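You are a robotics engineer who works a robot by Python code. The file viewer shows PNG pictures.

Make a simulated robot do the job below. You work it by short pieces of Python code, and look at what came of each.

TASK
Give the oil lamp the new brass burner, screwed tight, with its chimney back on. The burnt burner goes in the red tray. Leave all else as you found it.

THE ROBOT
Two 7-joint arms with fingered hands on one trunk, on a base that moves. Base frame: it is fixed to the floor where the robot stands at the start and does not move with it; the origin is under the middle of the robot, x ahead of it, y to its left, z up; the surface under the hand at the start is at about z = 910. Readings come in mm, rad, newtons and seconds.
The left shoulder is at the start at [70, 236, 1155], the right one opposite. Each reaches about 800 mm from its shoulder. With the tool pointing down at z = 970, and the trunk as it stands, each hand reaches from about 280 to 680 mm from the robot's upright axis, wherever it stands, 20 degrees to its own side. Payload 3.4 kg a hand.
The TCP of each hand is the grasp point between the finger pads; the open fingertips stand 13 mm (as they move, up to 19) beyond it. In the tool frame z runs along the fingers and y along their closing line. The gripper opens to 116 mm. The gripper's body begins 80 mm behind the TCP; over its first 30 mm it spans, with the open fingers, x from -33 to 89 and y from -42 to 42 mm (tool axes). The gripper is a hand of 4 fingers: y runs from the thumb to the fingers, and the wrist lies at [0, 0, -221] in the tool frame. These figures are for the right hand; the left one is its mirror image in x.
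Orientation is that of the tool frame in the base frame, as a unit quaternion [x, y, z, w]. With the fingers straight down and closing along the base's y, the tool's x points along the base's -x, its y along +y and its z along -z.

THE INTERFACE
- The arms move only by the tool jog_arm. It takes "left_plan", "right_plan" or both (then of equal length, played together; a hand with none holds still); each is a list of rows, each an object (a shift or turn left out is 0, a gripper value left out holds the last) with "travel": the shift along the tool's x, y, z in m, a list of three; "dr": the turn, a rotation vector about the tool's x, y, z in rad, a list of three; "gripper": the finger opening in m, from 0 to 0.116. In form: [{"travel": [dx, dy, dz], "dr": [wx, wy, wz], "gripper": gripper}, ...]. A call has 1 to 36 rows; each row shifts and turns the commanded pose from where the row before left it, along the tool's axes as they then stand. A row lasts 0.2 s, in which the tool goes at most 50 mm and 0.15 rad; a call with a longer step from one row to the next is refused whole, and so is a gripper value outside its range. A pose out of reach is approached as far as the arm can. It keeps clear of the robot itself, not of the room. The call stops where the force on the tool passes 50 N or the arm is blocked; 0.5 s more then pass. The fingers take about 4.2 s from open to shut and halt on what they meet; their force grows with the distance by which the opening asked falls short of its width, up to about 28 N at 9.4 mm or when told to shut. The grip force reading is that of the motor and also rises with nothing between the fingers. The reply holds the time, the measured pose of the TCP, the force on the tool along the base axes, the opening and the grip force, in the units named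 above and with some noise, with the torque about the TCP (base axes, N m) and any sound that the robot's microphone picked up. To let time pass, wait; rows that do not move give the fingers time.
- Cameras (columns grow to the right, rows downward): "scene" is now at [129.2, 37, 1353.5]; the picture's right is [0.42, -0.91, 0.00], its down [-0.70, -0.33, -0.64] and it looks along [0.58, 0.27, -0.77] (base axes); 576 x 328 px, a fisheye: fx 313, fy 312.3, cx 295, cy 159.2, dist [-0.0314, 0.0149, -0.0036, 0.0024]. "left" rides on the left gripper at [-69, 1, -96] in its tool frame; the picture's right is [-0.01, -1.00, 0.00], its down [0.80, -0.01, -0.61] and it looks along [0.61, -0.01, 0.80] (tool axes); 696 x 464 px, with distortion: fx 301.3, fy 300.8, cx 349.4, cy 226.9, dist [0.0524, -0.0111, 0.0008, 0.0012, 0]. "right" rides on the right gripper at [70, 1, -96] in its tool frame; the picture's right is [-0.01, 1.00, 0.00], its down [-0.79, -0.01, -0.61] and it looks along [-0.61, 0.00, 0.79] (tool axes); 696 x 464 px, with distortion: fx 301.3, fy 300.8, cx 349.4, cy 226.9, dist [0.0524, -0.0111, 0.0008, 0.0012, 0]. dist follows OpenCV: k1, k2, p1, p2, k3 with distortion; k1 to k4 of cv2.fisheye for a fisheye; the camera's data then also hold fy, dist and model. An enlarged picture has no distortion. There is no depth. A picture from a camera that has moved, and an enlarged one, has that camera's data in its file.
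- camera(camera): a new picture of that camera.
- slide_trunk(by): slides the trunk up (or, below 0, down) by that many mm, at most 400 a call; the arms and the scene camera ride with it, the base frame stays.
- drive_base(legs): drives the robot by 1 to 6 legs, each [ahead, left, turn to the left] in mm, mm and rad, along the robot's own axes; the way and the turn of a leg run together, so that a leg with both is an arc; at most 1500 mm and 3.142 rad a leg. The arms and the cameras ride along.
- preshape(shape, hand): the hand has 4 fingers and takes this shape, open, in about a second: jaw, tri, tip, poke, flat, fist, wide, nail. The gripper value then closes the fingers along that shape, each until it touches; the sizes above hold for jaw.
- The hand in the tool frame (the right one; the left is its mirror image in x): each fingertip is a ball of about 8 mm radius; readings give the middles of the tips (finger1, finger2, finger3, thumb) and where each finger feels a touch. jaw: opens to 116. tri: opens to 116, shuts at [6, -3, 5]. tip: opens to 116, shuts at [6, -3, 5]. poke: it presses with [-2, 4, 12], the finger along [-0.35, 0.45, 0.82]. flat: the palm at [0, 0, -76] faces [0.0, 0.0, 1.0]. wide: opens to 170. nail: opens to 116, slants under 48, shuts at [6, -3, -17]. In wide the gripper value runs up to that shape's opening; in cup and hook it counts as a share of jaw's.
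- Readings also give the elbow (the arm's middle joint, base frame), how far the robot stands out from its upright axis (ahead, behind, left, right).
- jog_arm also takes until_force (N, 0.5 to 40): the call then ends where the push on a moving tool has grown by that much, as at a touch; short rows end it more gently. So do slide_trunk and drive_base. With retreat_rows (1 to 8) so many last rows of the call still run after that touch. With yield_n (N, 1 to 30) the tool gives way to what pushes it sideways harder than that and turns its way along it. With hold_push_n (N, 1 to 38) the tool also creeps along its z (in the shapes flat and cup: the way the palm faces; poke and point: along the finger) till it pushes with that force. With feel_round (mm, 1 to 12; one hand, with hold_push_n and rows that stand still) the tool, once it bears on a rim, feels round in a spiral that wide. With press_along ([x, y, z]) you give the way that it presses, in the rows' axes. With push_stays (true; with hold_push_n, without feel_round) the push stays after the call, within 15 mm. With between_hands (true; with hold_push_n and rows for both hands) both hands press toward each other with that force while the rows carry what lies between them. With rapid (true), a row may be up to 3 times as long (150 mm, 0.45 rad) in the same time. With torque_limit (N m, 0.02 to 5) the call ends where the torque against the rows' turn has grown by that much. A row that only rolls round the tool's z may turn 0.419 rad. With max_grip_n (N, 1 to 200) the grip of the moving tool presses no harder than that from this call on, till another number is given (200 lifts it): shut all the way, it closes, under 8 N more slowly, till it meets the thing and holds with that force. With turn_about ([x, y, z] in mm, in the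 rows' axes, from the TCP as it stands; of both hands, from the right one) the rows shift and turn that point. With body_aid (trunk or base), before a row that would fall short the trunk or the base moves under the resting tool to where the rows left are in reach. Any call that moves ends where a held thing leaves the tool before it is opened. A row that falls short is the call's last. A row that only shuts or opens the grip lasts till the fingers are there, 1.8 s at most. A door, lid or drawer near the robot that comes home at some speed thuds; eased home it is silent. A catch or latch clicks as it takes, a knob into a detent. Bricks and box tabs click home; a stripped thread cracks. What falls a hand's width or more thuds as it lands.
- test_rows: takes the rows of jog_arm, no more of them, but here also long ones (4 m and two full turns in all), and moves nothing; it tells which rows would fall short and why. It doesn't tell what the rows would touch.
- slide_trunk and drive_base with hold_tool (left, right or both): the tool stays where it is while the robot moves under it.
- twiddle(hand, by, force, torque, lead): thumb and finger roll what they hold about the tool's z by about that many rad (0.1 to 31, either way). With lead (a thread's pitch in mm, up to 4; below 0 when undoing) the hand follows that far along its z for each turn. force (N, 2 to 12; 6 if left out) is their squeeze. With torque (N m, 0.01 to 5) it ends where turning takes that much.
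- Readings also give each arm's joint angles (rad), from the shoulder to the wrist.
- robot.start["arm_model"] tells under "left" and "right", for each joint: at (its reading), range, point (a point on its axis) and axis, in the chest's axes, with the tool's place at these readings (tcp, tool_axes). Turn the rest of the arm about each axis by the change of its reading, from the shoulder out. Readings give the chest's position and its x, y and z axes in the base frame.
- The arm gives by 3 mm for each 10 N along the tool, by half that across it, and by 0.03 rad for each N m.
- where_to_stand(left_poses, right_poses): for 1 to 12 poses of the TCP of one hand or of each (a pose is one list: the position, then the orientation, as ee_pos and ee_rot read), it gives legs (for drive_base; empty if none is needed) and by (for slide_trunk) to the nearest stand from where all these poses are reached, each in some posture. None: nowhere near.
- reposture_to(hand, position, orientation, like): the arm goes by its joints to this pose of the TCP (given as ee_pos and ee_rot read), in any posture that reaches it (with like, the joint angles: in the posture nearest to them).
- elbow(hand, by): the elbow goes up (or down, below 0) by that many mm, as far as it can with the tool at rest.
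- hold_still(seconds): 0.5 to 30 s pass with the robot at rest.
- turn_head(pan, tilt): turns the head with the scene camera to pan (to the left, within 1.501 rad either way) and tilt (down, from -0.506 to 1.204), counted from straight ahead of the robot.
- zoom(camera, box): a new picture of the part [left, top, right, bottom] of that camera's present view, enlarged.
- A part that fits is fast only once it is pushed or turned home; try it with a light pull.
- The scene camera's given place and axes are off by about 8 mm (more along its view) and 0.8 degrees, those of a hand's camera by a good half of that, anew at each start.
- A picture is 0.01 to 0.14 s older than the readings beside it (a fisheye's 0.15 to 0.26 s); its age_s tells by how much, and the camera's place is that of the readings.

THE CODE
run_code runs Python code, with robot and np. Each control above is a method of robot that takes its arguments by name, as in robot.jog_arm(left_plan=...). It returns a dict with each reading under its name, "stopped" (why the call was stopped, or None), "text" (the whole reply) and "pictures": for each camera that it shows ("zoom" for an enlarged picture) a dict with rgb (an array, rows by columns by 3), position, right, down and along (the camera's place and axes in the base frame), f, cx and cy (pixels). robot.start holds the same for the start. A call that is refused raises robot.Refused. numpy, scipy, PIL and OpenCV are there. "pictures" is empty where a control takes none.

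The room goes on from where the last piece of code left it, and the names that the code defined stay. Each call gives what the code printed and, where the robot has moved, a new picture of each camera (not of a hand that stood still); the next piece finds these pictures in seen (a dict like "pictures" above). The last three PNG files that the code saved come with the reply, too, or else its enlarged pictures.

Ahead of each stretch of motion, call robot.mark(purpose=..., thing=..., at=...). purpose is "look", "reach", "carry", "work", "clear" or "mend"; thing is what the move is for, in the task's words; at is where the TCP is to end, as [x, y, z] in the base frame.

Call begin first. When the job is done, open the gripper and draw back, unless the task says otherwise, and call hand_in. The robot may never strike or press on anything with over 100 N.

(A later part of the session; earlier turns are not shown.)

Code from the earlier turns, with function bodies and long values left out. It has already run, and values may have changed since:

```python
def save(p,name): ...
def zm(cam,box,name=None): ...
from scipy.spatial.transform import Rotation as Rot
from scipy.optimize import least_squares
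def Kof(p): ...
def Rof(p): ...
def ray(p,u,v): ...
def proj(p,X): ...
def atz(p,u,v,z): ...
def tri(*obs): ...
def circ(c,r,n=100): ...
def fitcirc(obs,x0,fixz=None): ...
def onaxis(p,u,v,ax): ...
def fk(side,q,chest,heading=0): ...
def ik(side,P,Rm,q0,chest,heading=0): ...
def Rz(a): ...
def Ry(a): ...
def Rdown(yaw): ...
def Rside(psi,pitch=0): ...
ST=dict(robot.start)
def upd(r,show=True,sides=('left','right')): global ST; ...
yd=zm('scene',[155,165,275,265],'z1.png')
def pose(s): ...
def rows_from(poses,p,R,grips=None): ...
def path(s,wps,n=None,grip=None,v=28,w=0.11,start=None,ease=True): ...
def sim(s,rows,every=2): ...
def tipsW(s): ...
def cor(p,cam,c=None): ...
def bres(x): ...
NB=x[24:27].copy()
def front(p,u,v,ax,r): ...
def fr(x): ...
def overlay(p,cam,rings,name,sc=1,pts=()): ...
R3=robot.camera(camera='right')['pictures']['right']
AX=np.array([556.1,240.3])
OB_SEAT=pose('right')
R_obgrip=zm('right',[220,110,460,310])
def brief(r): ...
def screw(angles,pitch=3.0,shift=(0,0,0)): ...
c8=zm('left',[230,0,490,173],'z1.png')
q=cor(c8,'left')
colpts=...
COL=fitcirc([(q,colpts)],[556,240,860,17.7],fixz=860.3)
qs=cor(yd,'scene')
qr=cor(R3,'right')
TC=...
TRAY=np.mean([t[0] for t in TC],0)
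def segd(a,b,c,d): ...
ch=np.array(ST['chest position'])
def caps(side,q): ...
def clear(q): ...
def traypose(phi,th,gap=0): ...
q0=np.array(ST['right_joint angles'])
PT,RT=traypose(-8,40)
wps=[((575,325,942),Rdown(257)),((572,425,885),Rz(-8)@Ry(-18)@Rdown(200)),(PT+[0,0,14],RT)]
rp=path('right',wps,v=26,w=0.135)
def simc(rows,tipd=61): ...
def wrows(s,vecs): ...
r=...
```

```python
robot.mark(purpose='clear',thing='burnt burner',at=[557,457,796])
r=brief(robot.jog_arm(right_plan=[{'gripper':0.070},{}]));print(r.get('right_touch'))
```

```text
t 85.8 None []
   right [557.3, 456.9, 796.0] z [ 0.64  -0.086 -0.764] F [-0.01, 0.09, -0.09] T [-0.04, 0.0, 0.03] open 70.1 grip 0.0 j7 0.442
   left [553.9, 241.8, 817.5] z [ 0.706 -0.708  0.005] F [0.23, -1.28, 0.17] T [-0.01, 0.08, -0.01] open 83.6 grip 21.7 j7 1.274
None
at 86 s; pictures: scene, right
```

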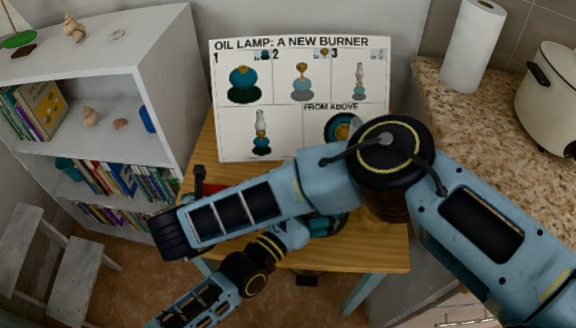

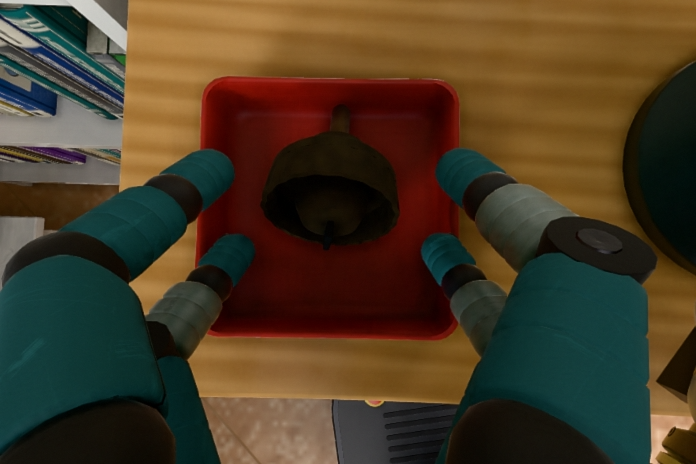

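```python
p,_=pose('right')
wps=[((558,455,835),Rz(-8)@Ry(-33)@Rdown(180)),((572,400,915),Rz(-8)@Ry(-10)@Rdown(195)),((572,305,942),Rdown(213)),((540,165,925),Rdown(245)),((531,123,880),Rdown(250)),((531,122,842),Rdown(250))]
rp=path('right',wps,v=30,w=0.135,grip=74)
t=robot.test_rows(right_plan=rp)['text'];print(len(rp),t);simc(rp,13)
assert 'every row is in reach' in t
robot.mark(purpose='reach',thing='new brass burner',at=[531,122,812])
r=brief(robot.jog_arm(right_plan=rp))
rc=zm('right',[220,90,460,290])
overlay(rc,'right',[(NB,29.6)],'z1.png',2,pts=[NB+[0,0,14]])
```

```text
19 every row is in reach
right fingertips at the last pose, as now bent (base frame): [[578.0, 126.0, 836.0], [565.0, 90.0, 837.0], [484.0, 120.0, 837.0], [497.0, 156.0, 837.0]]
0 [557. 457. 807.] tip [565. 456. 797.] [ 1.39 -0.29 -1.99  1.3  -2.31  1.38  0.4 ] 0.0 (47, 'fing', 'hand') [ 410.  195. 1099.]
2 [560. 450. 854.] tip [566. 450. 843.] [ 1.48 -0.18 -1.82  1.36 -2.1   1.4   0.18] 0.0 (67, 'fing', 'cam') [ 423.  169. 1125.]
4 [570. 418. 901.] tip [573. 418. 889.] [ 1.54 -0.04 -1.67  1.37 -1.86  1.46 -0.19] 0.0 (64, 'fing', 'cam') [ 433.  131. 1144.]
6 [572. 376. 926.] tip [574. 376. 914.] [ 1.56  0.1  -1.59  1.4  -1.7   1.53 -0.52] 0.0 (44, 'fing', 'cam') [ 436.   93. 1152.]
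8 [572. 323. 941.] tip [572. 323. 928.] [ 1.57  0.27 -1.55  1.48 -1.6   1.58 -0.85] 0.0 (31, 'fing', 'cam') [ 433.   48. 1155.]
10 [568. 267. 941.] tip [568. 267. 928.] [ 1.56  0.45 -1.54  1.61 -1.58  1.6  -1.14] 0.0 (27, 'fing', 'lamp') [ 420.   -0. 1153.]
12 [552. 207. 934.] tip [552. 207. 921.] [ 1.55  0.66 -1.54  1.78 -1.58  1.59 -1.4 ] 0.0 (22, 'fing', 'lamp') [ 394.  -54. 1151.]
14 [538. 156. 921.] tip [538. 156. 908.] [ 1.53  0.85 -1.56  1.9  -1.6   1.56 -1.66] 0.0 (34, 'fing', 'lamp') [ 364.  -94. 1146.]
16 [531. 123. 875.] tip [531. 123. 862.] [ 1.45  0.95 -1.62  1.93 -1.69  1.46 -1.8 ] 0.0 (31, 'fing', 'lamp') [ 342. -114. 1132.]
18 [531. 122. 842.] tip [531. 122. 829.] [ 1.4   0.94 -1.65  1.9  -1.74  1.4  -1.81] 0.0 (20, 'fing', 'lamp') [ 343. -111. 1120.]
t 90.3 None []
   right [529.0, 123.1, 842.6] z [-0.003  0.    -1.   ] F [-0.2, -0.2, 0.0] T [0.0, 0.04, 0.03] open 73.8 grip 0.1 j7 -1.798
   left [553.8, 241.7, 817.5] z [ 0.706 -0.708  0.005] F [1.3, 2.0, 0.0] T [-0.04, 0.05, 0.04] open 83.6 grip 22.3 j7 1.276
at 90 s; pictures: scene, right, z1.png
```

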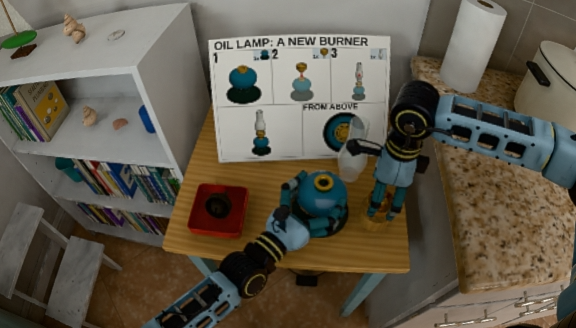

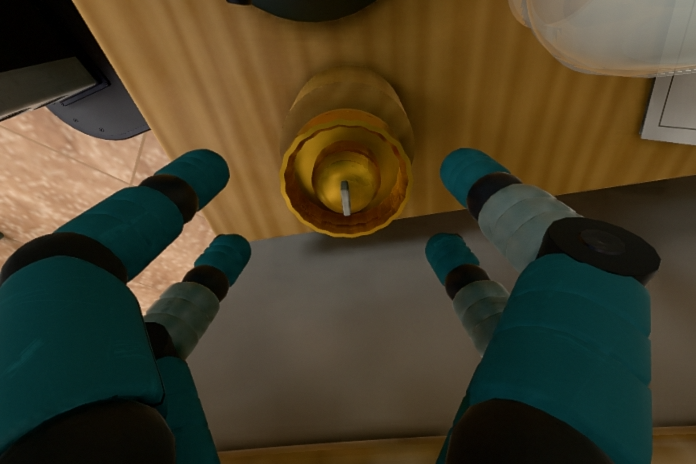

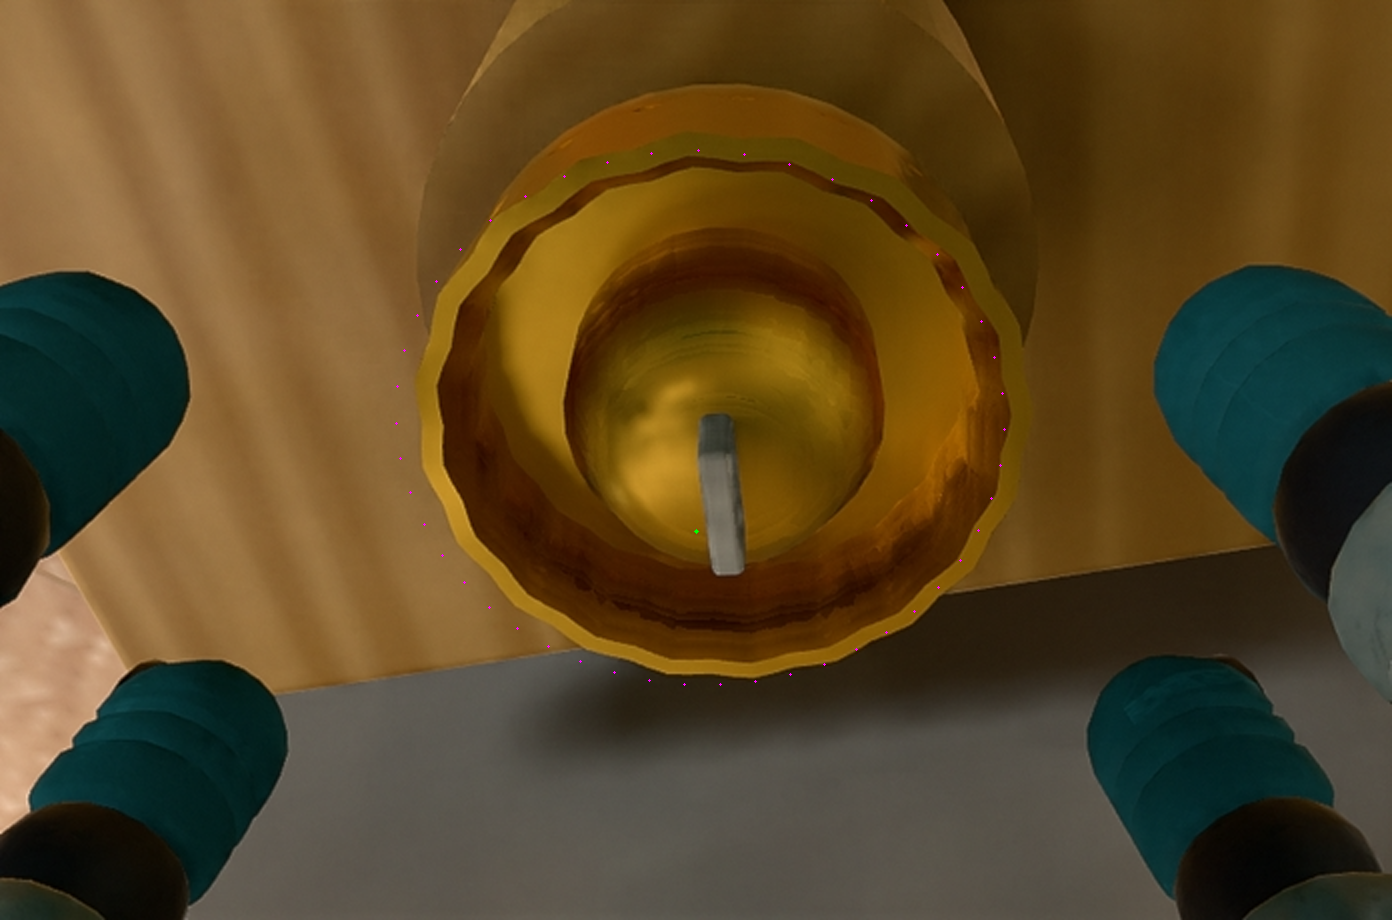

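```python
pts=np.array([(417,390),(436,300),(500,212),(580,165),(690,132),(800,140),(905,180),(972,245),(1020,335),(1028,420),(1010,505),(965,580),(890,637),(750,678),(660,671),(515,605),(455,540),(425,465)])/2
f1,e1=fitcirc([(cor(rc,'right'),pts)],[531,122,816,29.6],fixz=816)
pts=[(149,245),(157,290),(185,335),(245,382),(320,402),(400,396),(460,372),(520,295),(527,250),(500,185),(440,142),(350,120),(270,127),(205,160)]
f0,e0=fitcirc([(cor(R_obgrip,'right'),pts)],[556,240,894,29.6],fixz=894)
off=OB_SEAT[1].T@(np.r_[f0[:2],894]-OB_SEAT[0]);print(f1,e1,f0,e0,off)
NG=np.r_[f1[:2],811]
assert np.linalg.norm(NG[:2]-NB[:2])<5
r=brief(robot.jog_arm(right_plan=path('right',[(NG+[0,0,15],Rdown(250)),(NG,Rdown(250))],n=5)))
rd=zm('right',[220,110,460,310],'z1.png')
```

```text
[533.6   121.979 816.     30.024] 0.3889464785828842 [556.342 240.692 894.004  29.276] 0.9983674095095587 [-0.173  1.191 -4.399]
t 91.9 None []
   right [534.6, 122.7, 811.9] z [-0.003  0.    -1.   ] F [0.0, 0.4, 0.5] T [-0.03, -0.01, -0.01] open 73.8 grip 0.0 j7 -1.819
   left [553.8, 241.7, 817.5] z [ 0.707 -0.707  0.003] F [1.3, 1.6, 0.7] T [-0.05, 0.09, 0.02] open 83.6 grip 22.4 j7 1.276
at 92 s; pictures: scene, right, z1.png
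```

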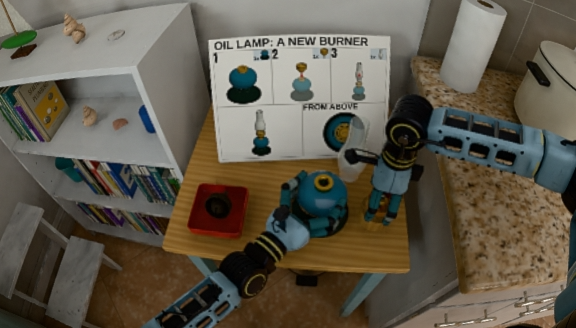

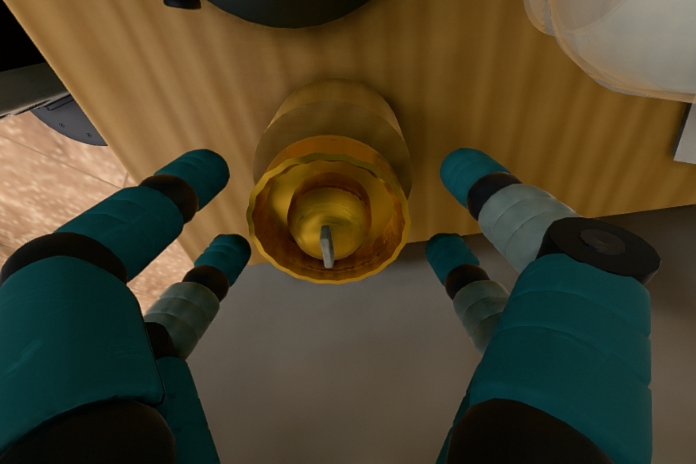

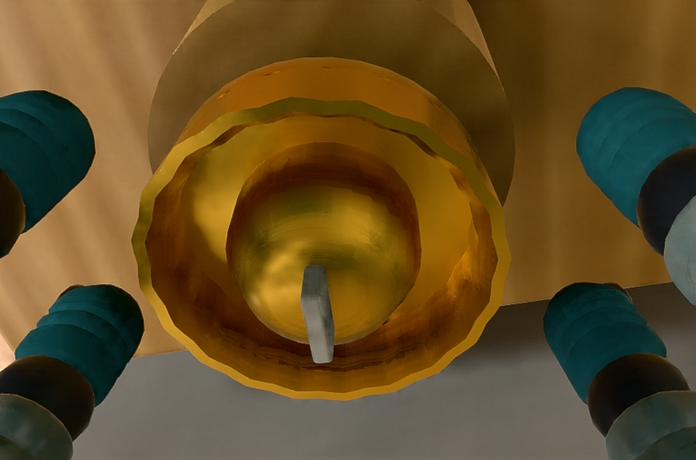

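```python
r=brief(robot.jog_arm(right_plan=[{'travel':[0.001,-0.0015,-0.0005],'gripper':0.02},{'gripper':0.019},{},{}],max_grip_n=16));print(r.get('right_touch'))
re_=zm('right',[220,110,460,310],'z1.png')
```

```text
t 94.0 None []
   right [533.6, 123.3, 811.0] z [-0.003  0.    -1.   ] F [-0.09, -0.05, 0.16] T [-0.02, 0.01, -0.05] open 39.2 grip 11.2 j7 -1.81
   left [553.8, 241.7, 817.5] z [ 0.705 -0.709  0.004] F [0.98, 1.98, -0.05] T [-0.04, 0.08, 0.02] open 83.6 grip 21.8 j7 1.276
[[14.8, 23.4, 4.1], [-15.4, 24.9, 4.5], [-16.8, -24.0, 5.0], [16.2, -20.9, 3.9]]
at 94 s; pictures: scene, right, z1.png
```

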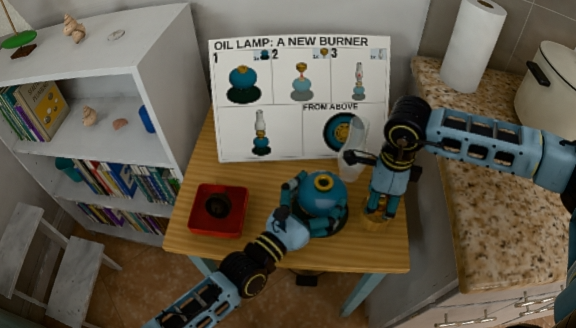

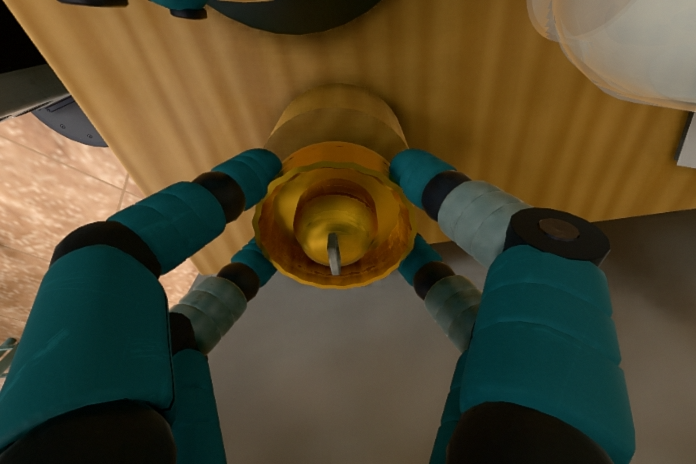

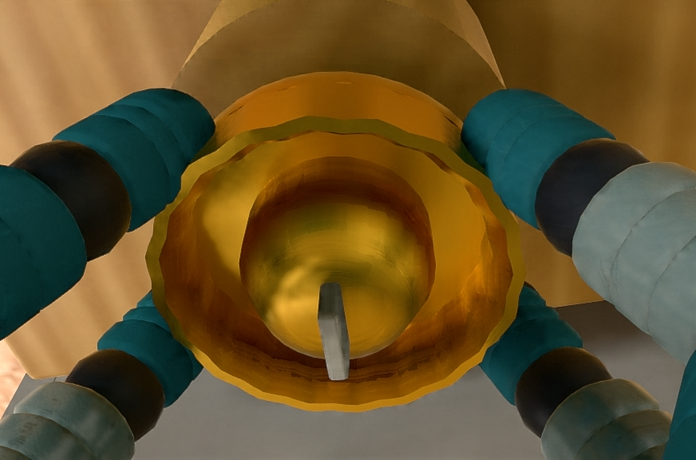

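```python
p,_=pose('right')
wps=[(p+[0,0,20],Rdown(250)),(p+[0,0,50],Rdown(250)),((538,150,925),Rdown(275)),((553,215,940),Rdown(302)),((557.2,240,932),Rdown(315))]
rp=path('right',wps,v=16,w=0.12)
t=robot.test_rows(right_plan=rp)['text'];print(len(rp),t);simc(rp,61)
assert 'every row is in reach' in t
robot.mark(purpose='carry',thing='new brass burner',at=[557,240,894])
r=brief(robot.jog_arm(right_plan=rp))
d1=zm('left',[230,0,490,173],'z1.png');s9=zm('scene',[295,145,355,205],'z2.png')
```

```text
16 every row is in reach
right fingertips at the last pose, as now bent (base frame): [[563.0, 273.0, 926.0], [592.0, 247.0, 926.0], [551.0, 206.0, 926.0], [526.0, 235.0, 927.0]]
0 [534. 123. 816.] tip [533. 123. 755.] [ 1.35  0.91 -1.67  1.86 -1.78  1.35 -1.81] 0.0 (14, 'fing', 'lamp') [ 347. -106. 1110.]
2 [534. 123. 843.] tip [534. 123. 782.] [ 1.39  0.93 -1.64  1.89 -1.74  1.4  -1.81] 0.0 (18, 'fing', 'lamp') [ 345. -110. 1120.]
4 [534. 125. 874.] tip [534. 125. 813.] [ 1.45  0.94 -1.61  1.92 -1.69  1.47 -1.89] 0.0 (28, 'fing', 'lamp') [ 344. -112. 1131.]
6 [536. 136. 907.] tip [536. 136. 846.] [ 1.5   0.91 -1.58  1.92 -1.63  1.53 -2.05] 0.0 (38, 'fing', 'lamp') [ 351. -106. 1142.]
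8 [539. 153. 927.] tip [539. 153. 866.] [ 1.54  0.85 -1.56  1.9  -1.59  1.57 -2.22] 0.0 (40, 'fing', 'lamp') [ 362.  -96. 1149.]
10 [545. 181. 936.] tip [545. 181. 875.] [ 1.55  0.76 -1.55  1.85 -1.58  1.59 -2.38] 0.0 (33, 'fing', 'lamp') [ 380.  -75. 1152.]
12 [553. 213. 940.] tip [553. 213. 879.] [ 1.56  0.64 -1.54  1.77 -1.57  1.6  -2.56] 0.0 (26, 'fing', 'lamp') [ 397.  -49. 1154.]
14 [557. 236. 934.] tip [557. 236. 873.] [ 1.55  0.56 -1.55  1.72 -1.58  1.59 -2.73] 0.0 (17, 'fing', 'lamp') [ 407.  -30. 1151.]
15 [557. 240. 932.] tip [557. 240. 871.] [ 1.55  0.55 -1.55  1.71 -1.59  1.58 -2.77] 0.0 (15, 'fing', 'lamp') [ 409.  -26. 1151.]
t 97.8 None []
   right [556.9, 239.8, 930.9] z [ 0.002 -0.005 -1.   ] F [0.0, -0.7, 0.2] T [-0.03, 0.0, 0.02] open 39.0 grip 16.2 j7 -2.761
   left [553.8, 241.7, 817.5] z [ 0.707 -0.707  0.003] F [1.2, -0.2, 1.2] T [-0.04, 0.06, 0.0] open 83.6 grip 21.8 j7 1.276
at 98 s; pictures: scene, right, z1.png, z2.png
```

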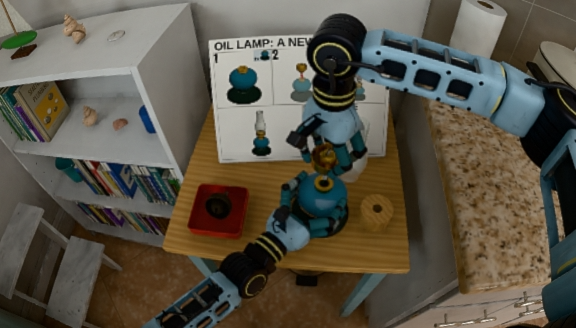

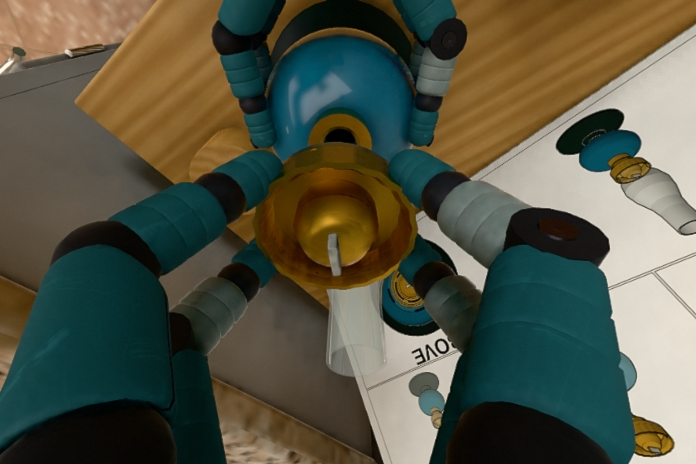

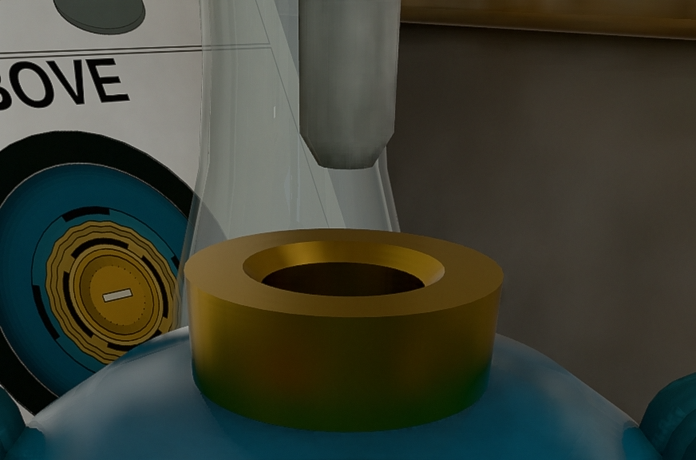

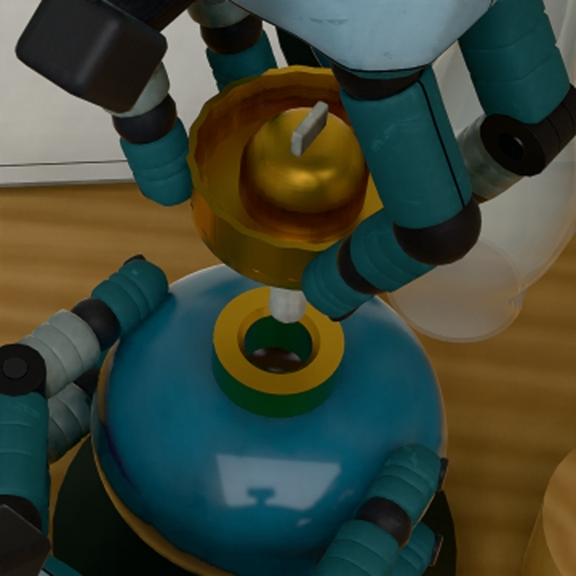

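```python
a=tri((cor(d1,'left'),347,162),(cor(s9,'scene'),289,311));b=tri((cor(d1,'left'),344,266),(cor(s9,'scene'),279,341))
print(a,b);dxy=(b[0]-a[0])[:2];print(dxy)
assert np.linalg.norm(dxy)<3.5
vecs=[(dxy[0]*.3,dxy[1]*.3,-3),(dxy[0]*.3,dxy[1]*.3,-5)]+[(0,0,-5)]*4+[(0,0,-2)]
r=brief(robot.jog_arm(right_plan=wrows('right',vecs),until_force=3.5))
d2=zm('left',[230,0,490,173],'z1.png')
```

```text
(array([557.762, 237.983, 871.04 ]), [0.2, 0.2]) (array([555.173, 240.465, 860.999]), [0.0, 0.0])
[-2.588  2.481]
Traceback (most recent call last):
  File "code41", line 3, in <module>
    assert np.linalg.norm(dxy)<3.5
           ^^^^^^^^^^^^^^^^^^^^^^^
AssertionError
at 98 s; pictures: none, as the robot has not moved
```

```python
rf=zm('right',[220,110,460,310],'z1.png')
rg=zm('right',[290,100,390,167],'z2.png')
s10=zm('scene',[309,168,339,198],'z3.png')
```

```text
at 98 s; pictures: z1.png, z2.png, z3.png
```

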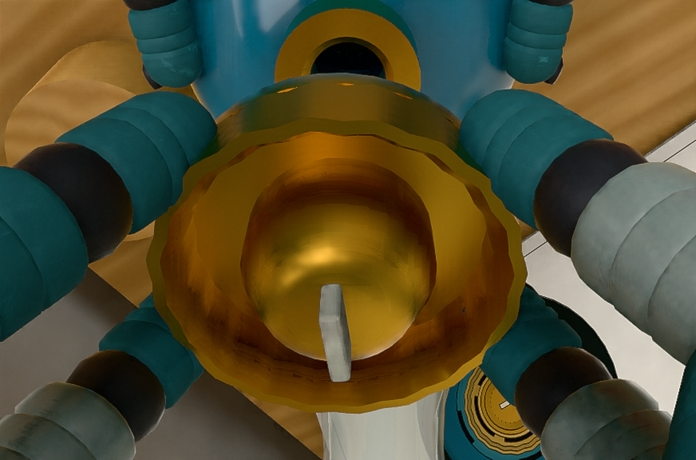

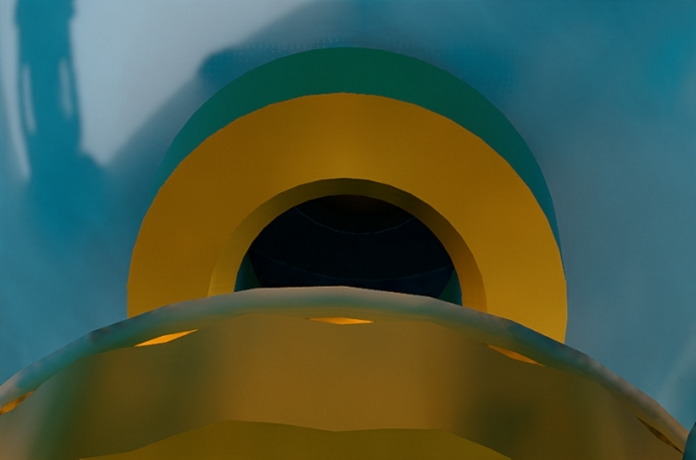

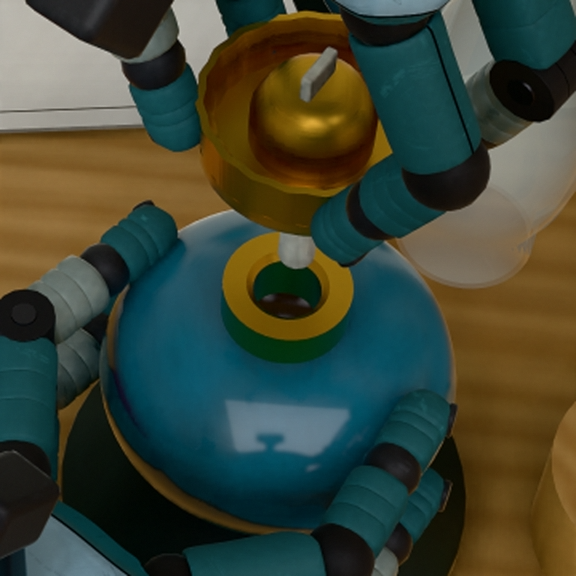

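```python
cp=[(127,300),(135,245),(175,170),(250,113),(345,93),(440,116),(510,170),(555,245),(567,320)]
fc,e=fitcirc([(cor(rg,'right'),cp)],[556,240,860,18],fixz=860.3);print('collar (right cam)',fc,e)
rim=[(147,262),(158,218),(200,160),(250,130),(305,118),(380,121),(440,143),(488,180),(519,230),(527,275),(515,320),(445,391),(355,413),(270,403),(160,305)]
def fitrim(p,pts,wick,x0):
    q=cor(p,'right')
    def f(x):
        n=np.array([x[3],x[4],1]);n/=np.linalg.norm(n);o=[]
        for u,v in pts:
            oo,d=ray(q,u,v);X=oo+d*((x[:3]-oo)@n)/(d@n);o.append(np.linalg.norm(X-x[:3])-30)
        oo,d=ray(q,*wick);o+=list(np.cross(x[:3]+14*n-oo,d));return o
    s=least_squares(f,x0);return s.x,np.abs(s.fun).max()
print('now',fitrim(rf,rim,(335,349),[557,240,937,0,0]))
print('in holder',fitrim(rd,[(131,240),(142,192),(187,140),(235,110),(300,97),(375,103),(432,127),(476,166),(504,215),(509,260),(497,305),(468,345),(425,378),(337,400),(285,397),(190,358),(140,285)],(319,331),[533,122,816,0,0]))
qs=cor(s10,'scene');c=b[0]
for nm,uv in [('collar',(288,286)),('tip',(296,257)),('wick top',(320,64))]: print(nm,onaxis(qs,*uv,c))
ql=cor(d1,'left')
for nm,uv in [('collar',(344,266)),('tip',(347.5,133)),('up',(350,5))]: print(nm,onaxis(ql,*uv,c))
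```

```text
collar (right cam) [556.516 242.134 858.063  17.902] 0.13598384515566408
now (array([559.079, 240.375, 936.519,  -0.01 ,   0.002]), np.float64(0.3804644360910423))
in holder (array([534.846, 123.918, 814.138,   0.029,   0.001]), np.float64(0.32496859004376333))
collar (861.3, 0.0)
tip (875.4, -1.1)
wick top (955.7, -0.7)
collar (861.0, 0.0)
tip (874.2, 0.1)
up (884.9, 0.2)
at 98 s; pictures: none, as the robot has not moved
```

```python
vecs=[(-1.2,1.0,-3),(-1.2,1.0,-5)]+[(0,0,-5)]*4+[(0,0,-2)]
r=brief(robot.jog_arm(right_plan=wrows('right',vecs),until_force=3.5))
d2=zm('left',[230,0,490,173],'z1.png')
```

```text
t 99.9 None []
   right [556.5, 241.6, 899.7] z [ 0.003 -0.003 -1.   ] F [-0.3, 0.0, -0.4] T [0.02, -0.01, 0.0] open 39.0 grip 16.1 j7 -2.752
   left [553.8, 241.7, 817.5] z [ 0.704 -0.71   0.005] F [2.1, 1.6, 0.1] T [-0.04, 0.07, 0.01] open 83.6 grip 22.3 j7 1.276
at 100 s; pictures: scene, right, z1.png
```

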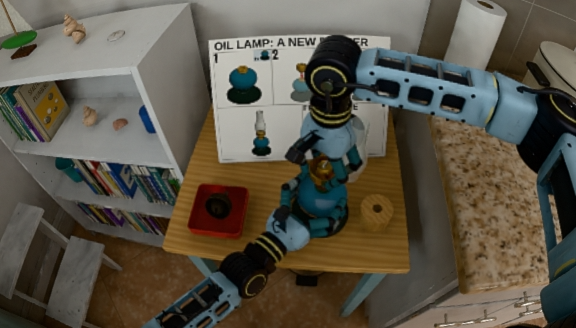

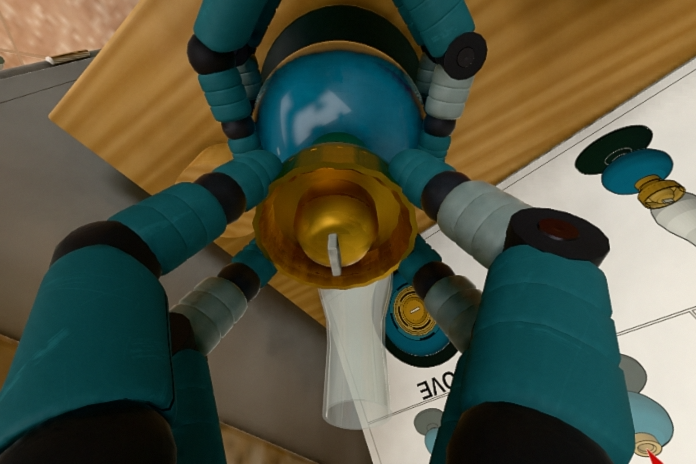

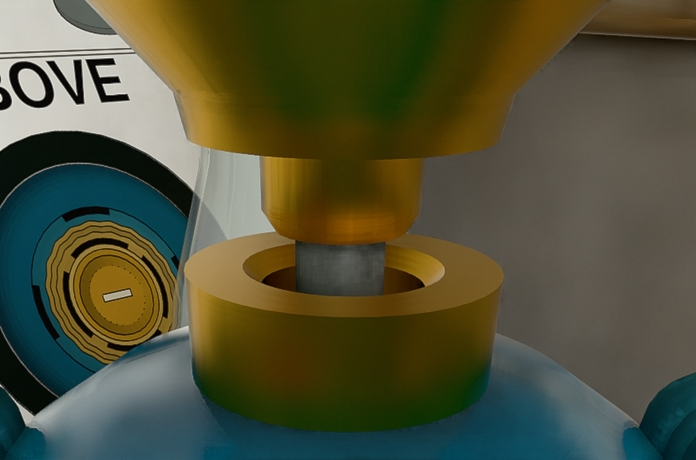

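```python
r=brief(robot.jog_arm(right_plan=wrows('right',[(-0.3,0,-2.5),(0,0,-2.5)]+[(0,0,-1.2)]*6),until_force=4))
d3=zm('left',[230,0,490,173],'z1.png')
```

```text
t 101.5 stopped in row 6 (right hand): the force on the tool changed by as much as was asked; the commanded pose now lies on the row's line, as far along as the tool got []
   right [555.7, 241.4, 893.6] z [ 0.003 -0.003 -1.   ] F [1.1, -1.0, -1.3] T [0.0, -0.03, 0.0] open 38.2 grip 15.7 j7 -2.751
   left [553.8, 241.7, 817.5] z [ 0.706 -0.708  0.005] F [1.3, 1.0, 0.6] T [0.01, 0.03, 0.05] open 83.6 grip 22.2 j7 1.276
   ["stopped in row 6 (right hand): the force on the tool changed by as much as was asked; the commanded pose now lies on the row's line, as far along as the tool got"]
at 102 s; pictures: scene, right, z1.png
```

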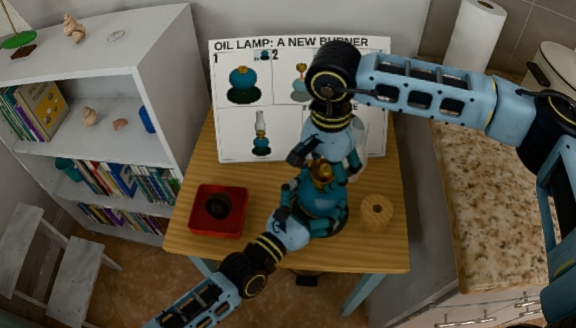

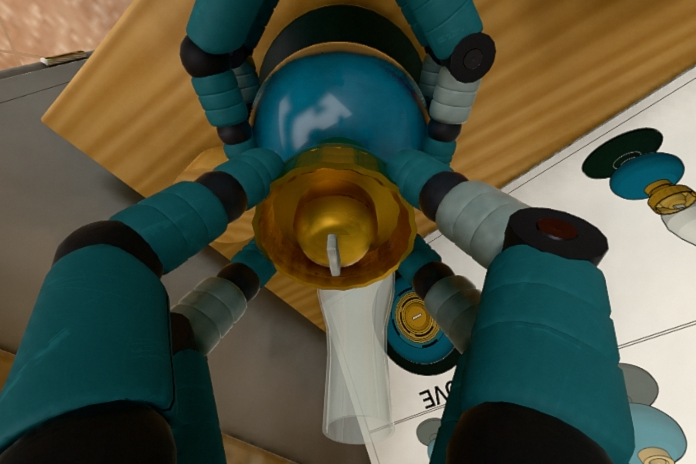

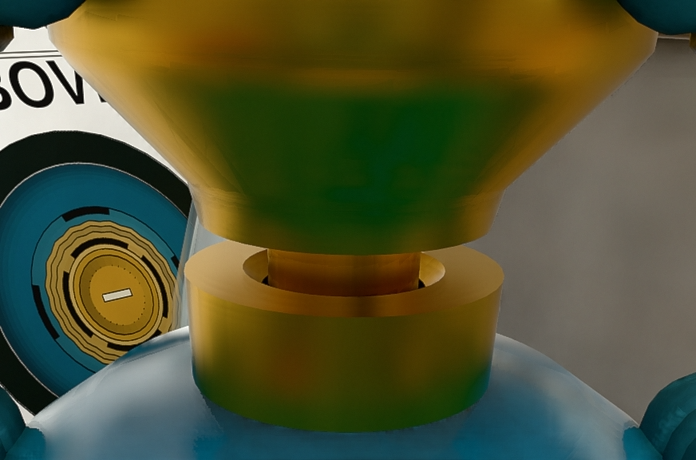

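```python
robot.mark(purpose='work',thing='new brass burner',at=[556,241,888])
rows=screw([0.08,0.15,0.25]+[0.32]*7+[0.15],pitch=2.4,shift=(0.2,-0.2,-1.5))
r=brief(robot.jog_arm(right_plan=rows,torque_limit=0.3))
d4=zm('left',[230,0,490,173],'z1.png')
```

```text
t 104.4 None []
   right [557.6, 239.7, 892.4] z [ 0.011 -0.007 -1.   ] F [9.3, -5.2, 0.6] T [0.02, -0.07, 0.11] open 38.0 grip 16.1 j7 0.108
   left [553.1, 241.8, 819.7] z [ 0.705 -0.709  0.008] F [-3.2, 3.8, 3.3] T [-0.03, 0.0, -0.08] open 83.5 grip 21.8 j7 1.278
at 104 s; pictures: scene, right, left, z1.png
```

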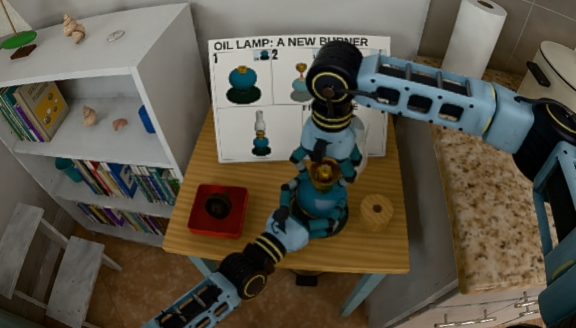

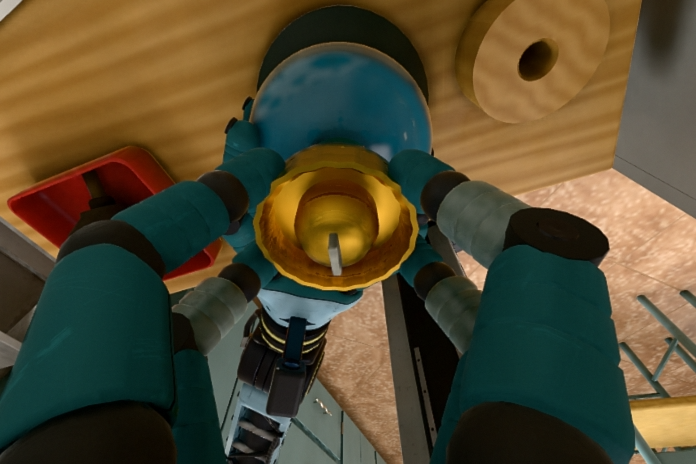

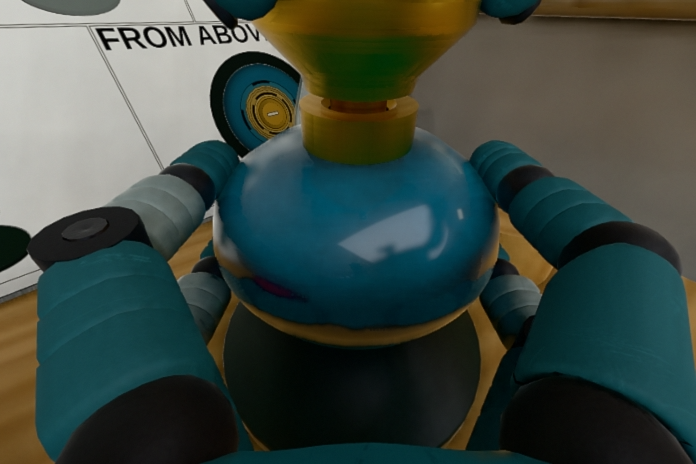

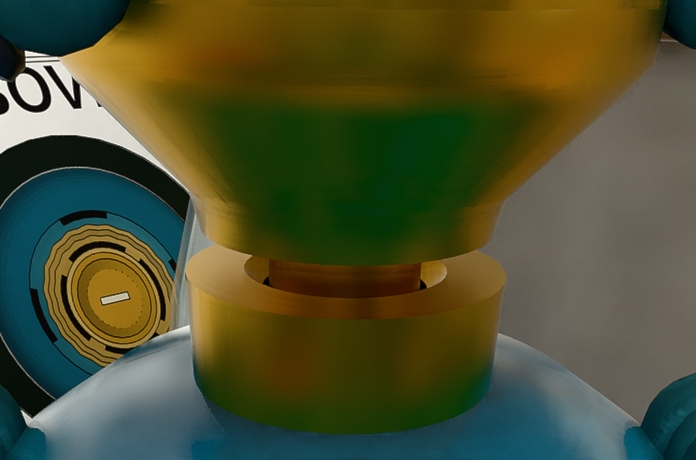

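```python
def screw(angles,pitch=2.4,shift=(0,0,0),c=(0,0,0),sn=3):
    p0,R=pose('right');poses=[];tot=0;c=np.array(c,float)
    for i,a in enumerate(angles):
        tot+=a;R2=R@Rot.from_rotvec([0,0,tot]).as_matrix()
        poses.append((p0+R@c-R2@c+R[:,2]*pitch*tot/(2*np.pi)+np.array(shift)*min(1,(i+1)/sn),R2))
    rows=rows_from(poses,p0,R)
    for row,a in zip(rows,angles): row['dr']=[0,0,float(a)]
    return rows
rows=screw([0.14,0.14]+[0.31]*7+[0.15],shift=(2.0,-1.1,0),c=(-1.2,0,0),sn=2)
try: r=brief(robot.jog_arm(right_plan=rows,torque_limit=0.3))
except robot.Refused as e: print(e)
d5=zm('left',[230,0,490,173],'z1.png')
```

```text
t 107.0 None []
   right [553.4, 240.4, 891.0] z [ 0.    -0.004 -1.   ] F [-1.7, -2.0, -0.9] T [-0.1, 0.06, 0.04] open 38.1 grip 15.7 j7 2.691
   left [553.2, 242.3, 819.3] z [ 0.705 -0.709  0.004] F [-1.1, 2.7, 0.0] T [0.0, 0.06, -0.04] open 83.5 grip 21.7 j7 1.279
at 107 s; pictures: scene, right, left, z1.png
```

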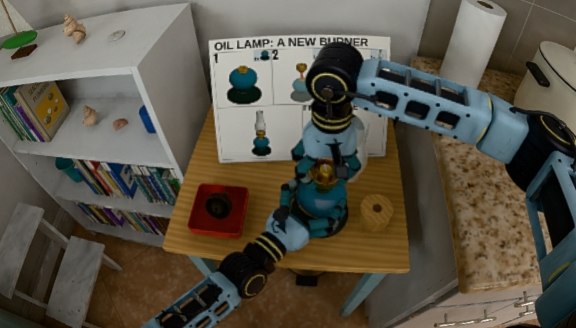

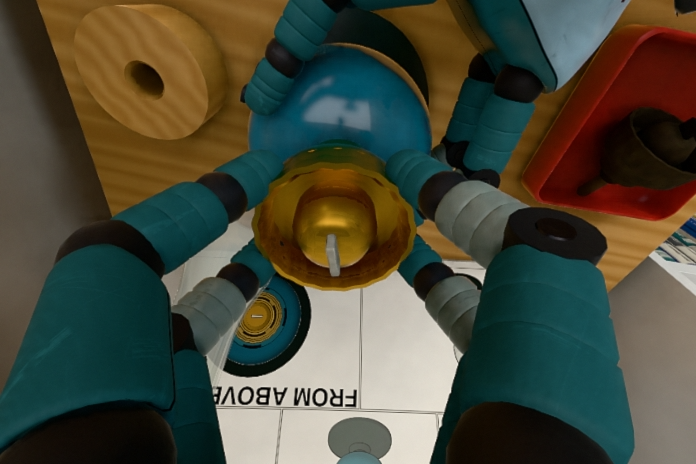

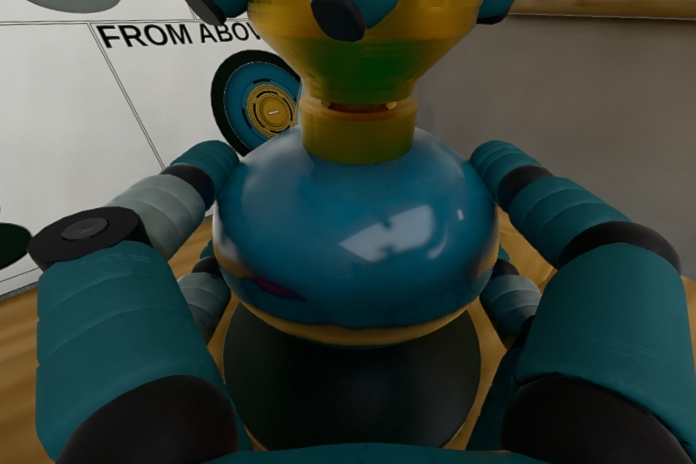

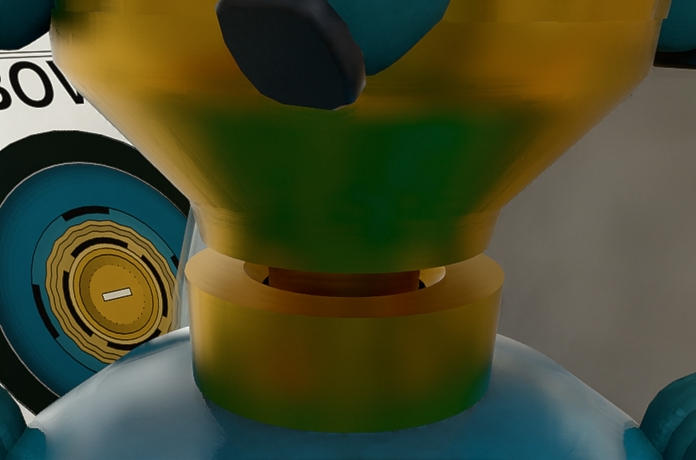

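```python
rows=[{'gripper':0.064}]+screw([-0.25]+[-0.41]*12+[-0.25],pitch=0,shift=(0.8,-0.3,1.5),sn=14)
r=upd(robot.jog_arm(right_plan=rows),sides=('right',))
r=brief(robot.jog_arm(right_plan=[{'gripper':0.02},{},{}],max_grip_n=18));print(r.get('right_touch'))
d6=zm('left',[230,0,490,173],'z1.png')
```

```text
t 111.5 stopped: None
  right [556.3, 242.3, 891.7] z [ 0.001 -0.003 -1.   ] x [-0.672  0.741 -0.003] F [0.8, 1.3, 0.9] T [0.0, -0.02, 0.02] open 64.7 grip 0.0 q [1.504, 0.548, -1.616, 1.709, -1.641, 1.501, -2.71] elb [408.5, -24.9, 1138.3]
t 114.2 None []
   right [556.3, 242.3, 891.4] z [ 0.001 -0.003 -1.   ] F [-0.99, -0.13, 0.22] T [0.0, -0.06, -0.01] open 39.8 grip 18.0 j7 -2.709
   left [553.2, 242.2, 819.3] z [ 0.707 -0.707  0.003] F [-1.45, 2.38, 0.08] T [0.01, 0.07, 0.01] open 83.5 grip 22.1 j7 1.278
[[15.6, 21.2, 4.1], [-17.7, 24.9, 4.1], [-15.2, -25.5, 3.6], [16.1, -22.6, 2.8]]
at 114 s; pictures: scene, right, z1.png
```

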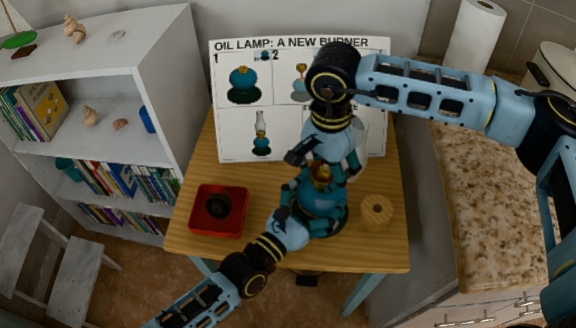

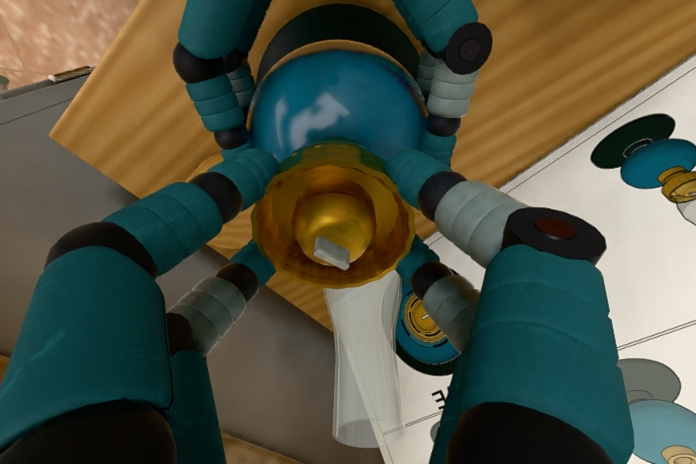

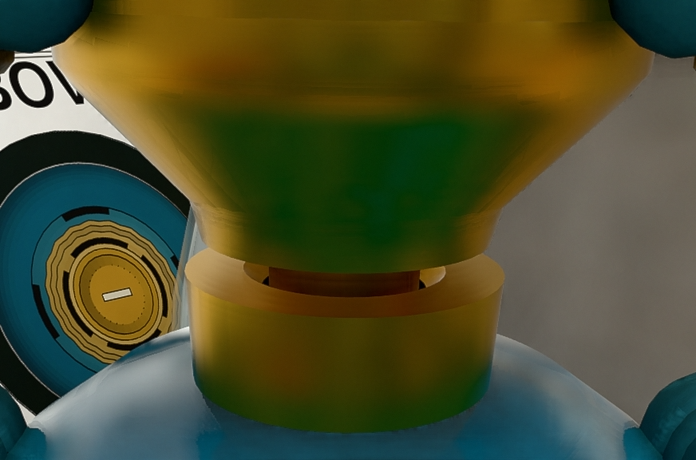

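```python
rows=screw([0.14,0.25]+[0.33]*15+[0.15],shift=(-0.2,0,-0.6),c=(-0.6,0,0))
r=brief(robot.jog_arm(right_plan=rows,torque_limit=0.3))
d7=zm('left',[230,0,490,173],'z1.png')
if r['stopped'] is None:
    rows=[{'gripper':0.064}]+screw([-0.25]+[-0.41]*12+[-0.3],pitch=0,shift=(0,0,1.0),c=(-0.6,0,0),sn=14)
    r=upd(robot.jog_arm(right_plan=rows),sides=('right',))
    r=brief(robot.jog_arm(right_plan=[{'gripper':0.02},{},{}],max_grip_n=22));print(r.get('right_touch'))
    d8=zm('left',[230,0,490,173],'z2.png')
```

```text
t 118.5 None []
   right [555.5, 242.1, 889.9] z [-0.002 -0.004 -1.   ] F [-0.8, -2.7, -0.7] T [0.05, -0.04, 0.02] open 40.3 grip 17.8 j7 2.768
   left [553.3, 242.2, 819.3] z [ 0.706 -0.708  0.005] F [-0.9, 3.4, -0.1] T [-0.02, 0.03, 0.0] open 83.5 grip 21.4 j7 1.278
t 122.9 stopped: None
  right [556.1, 239.8, 891.5] z [ 0.006 -0.001 -1.   ] x [-0.656  0.755 -0.005] F [-0.4, -1.8, 0.8] T [0.03, 0.01, 0.0] open 64.4 grip 0.1 q [1.494, 0.557, -1.604, 1.721, -1.656, 1.506, -2.686] elb [407.1, -27.0, 1134.3]
t 124.8 None []
   right [555.1, 241.2, 891.9] z [ 0.007 -0.003 -1.   ] F [0.1, -0.45, 0.25] T [0.02, -0.07, -0.06] open 40.1 grip 15.8 j7 -2.683
   left [553.3, 242.2, 819.3] z [ 0.705 -0.709  0.004] F [-1.6, 1.96, -0.11] T [0.01, 0.07, 0.01] open 83.5 grip 22.3 j7 1.279
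[[16.5, 22.6, 4.1], [-16.7, 24.3, 4.2], [-15.9, -22.8, 4.4], [16.3, -21.4, 3.8]]
at 125 s; pictures: scene, z1.png, z2.png
```

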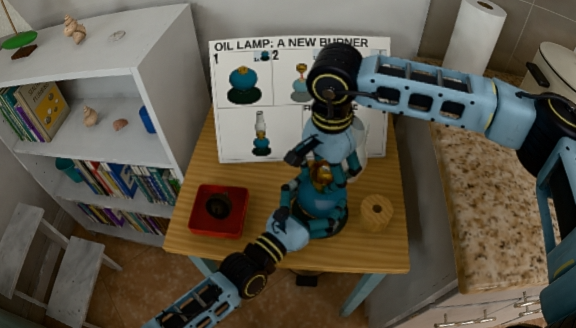

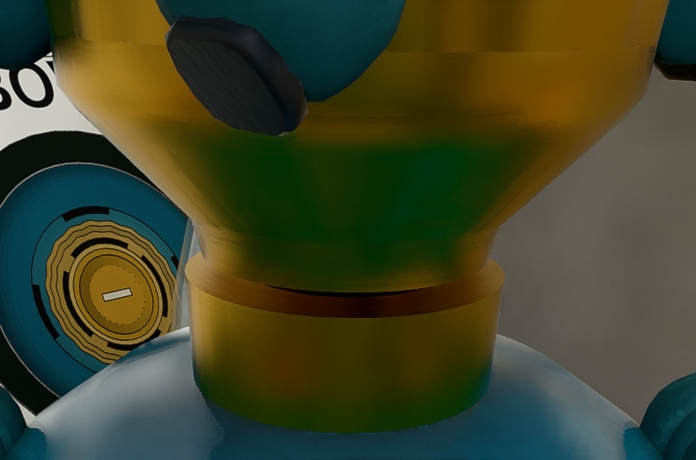

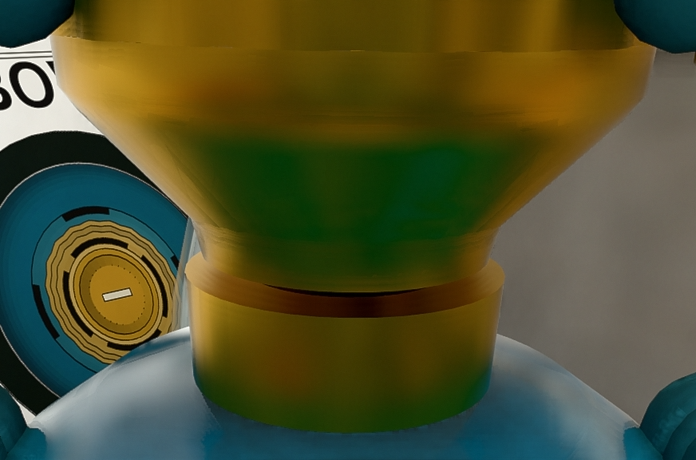

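```python
ang=[0.14,0.25]+[0.33]*10+[0.25,0.18,0.12]+[0.08]*16
print(sum(ang))
r=brief(robot.jog_arm(right_plan=screw(ang,shift=(0,0,-0.6),c=(-0.5,0,0)),torque_limit=0.35))
d9=zm('left',[230,0,490,173],'z1.png');print([(k,r[k]) for k in r if 'allow' in k])
```

```text
5.5200000000000005
t 131.7 stopped in row 29 (right hand): the torque grew by the amount asked; the commanded pose is now the measured one []
   right [555.6, 240.6, 889.5] z [ 0.002  0.004 -1.   ] F [-1.3, 0.1, -0.9] T [0.05, -0.05, 0.05] open 39.5 grip 21.7 j7 2.522
   left [553.3, 242.2, 819.4] z [ 0.706 -0.708  0.005] F [0.5, 0.7, 0.1] T [-0.01, 0.06, -0.01] open 83.5 grip 21.9 j7 1.278
   ['stopped in row 29 (right hand): the torque grew by the amount asked; the commanded pose is now the measured one']
[("right joints allow a turn about the tool's z of", [0.524, -5.411])]
at 132 s; pictures: scene, right, z1.png
```

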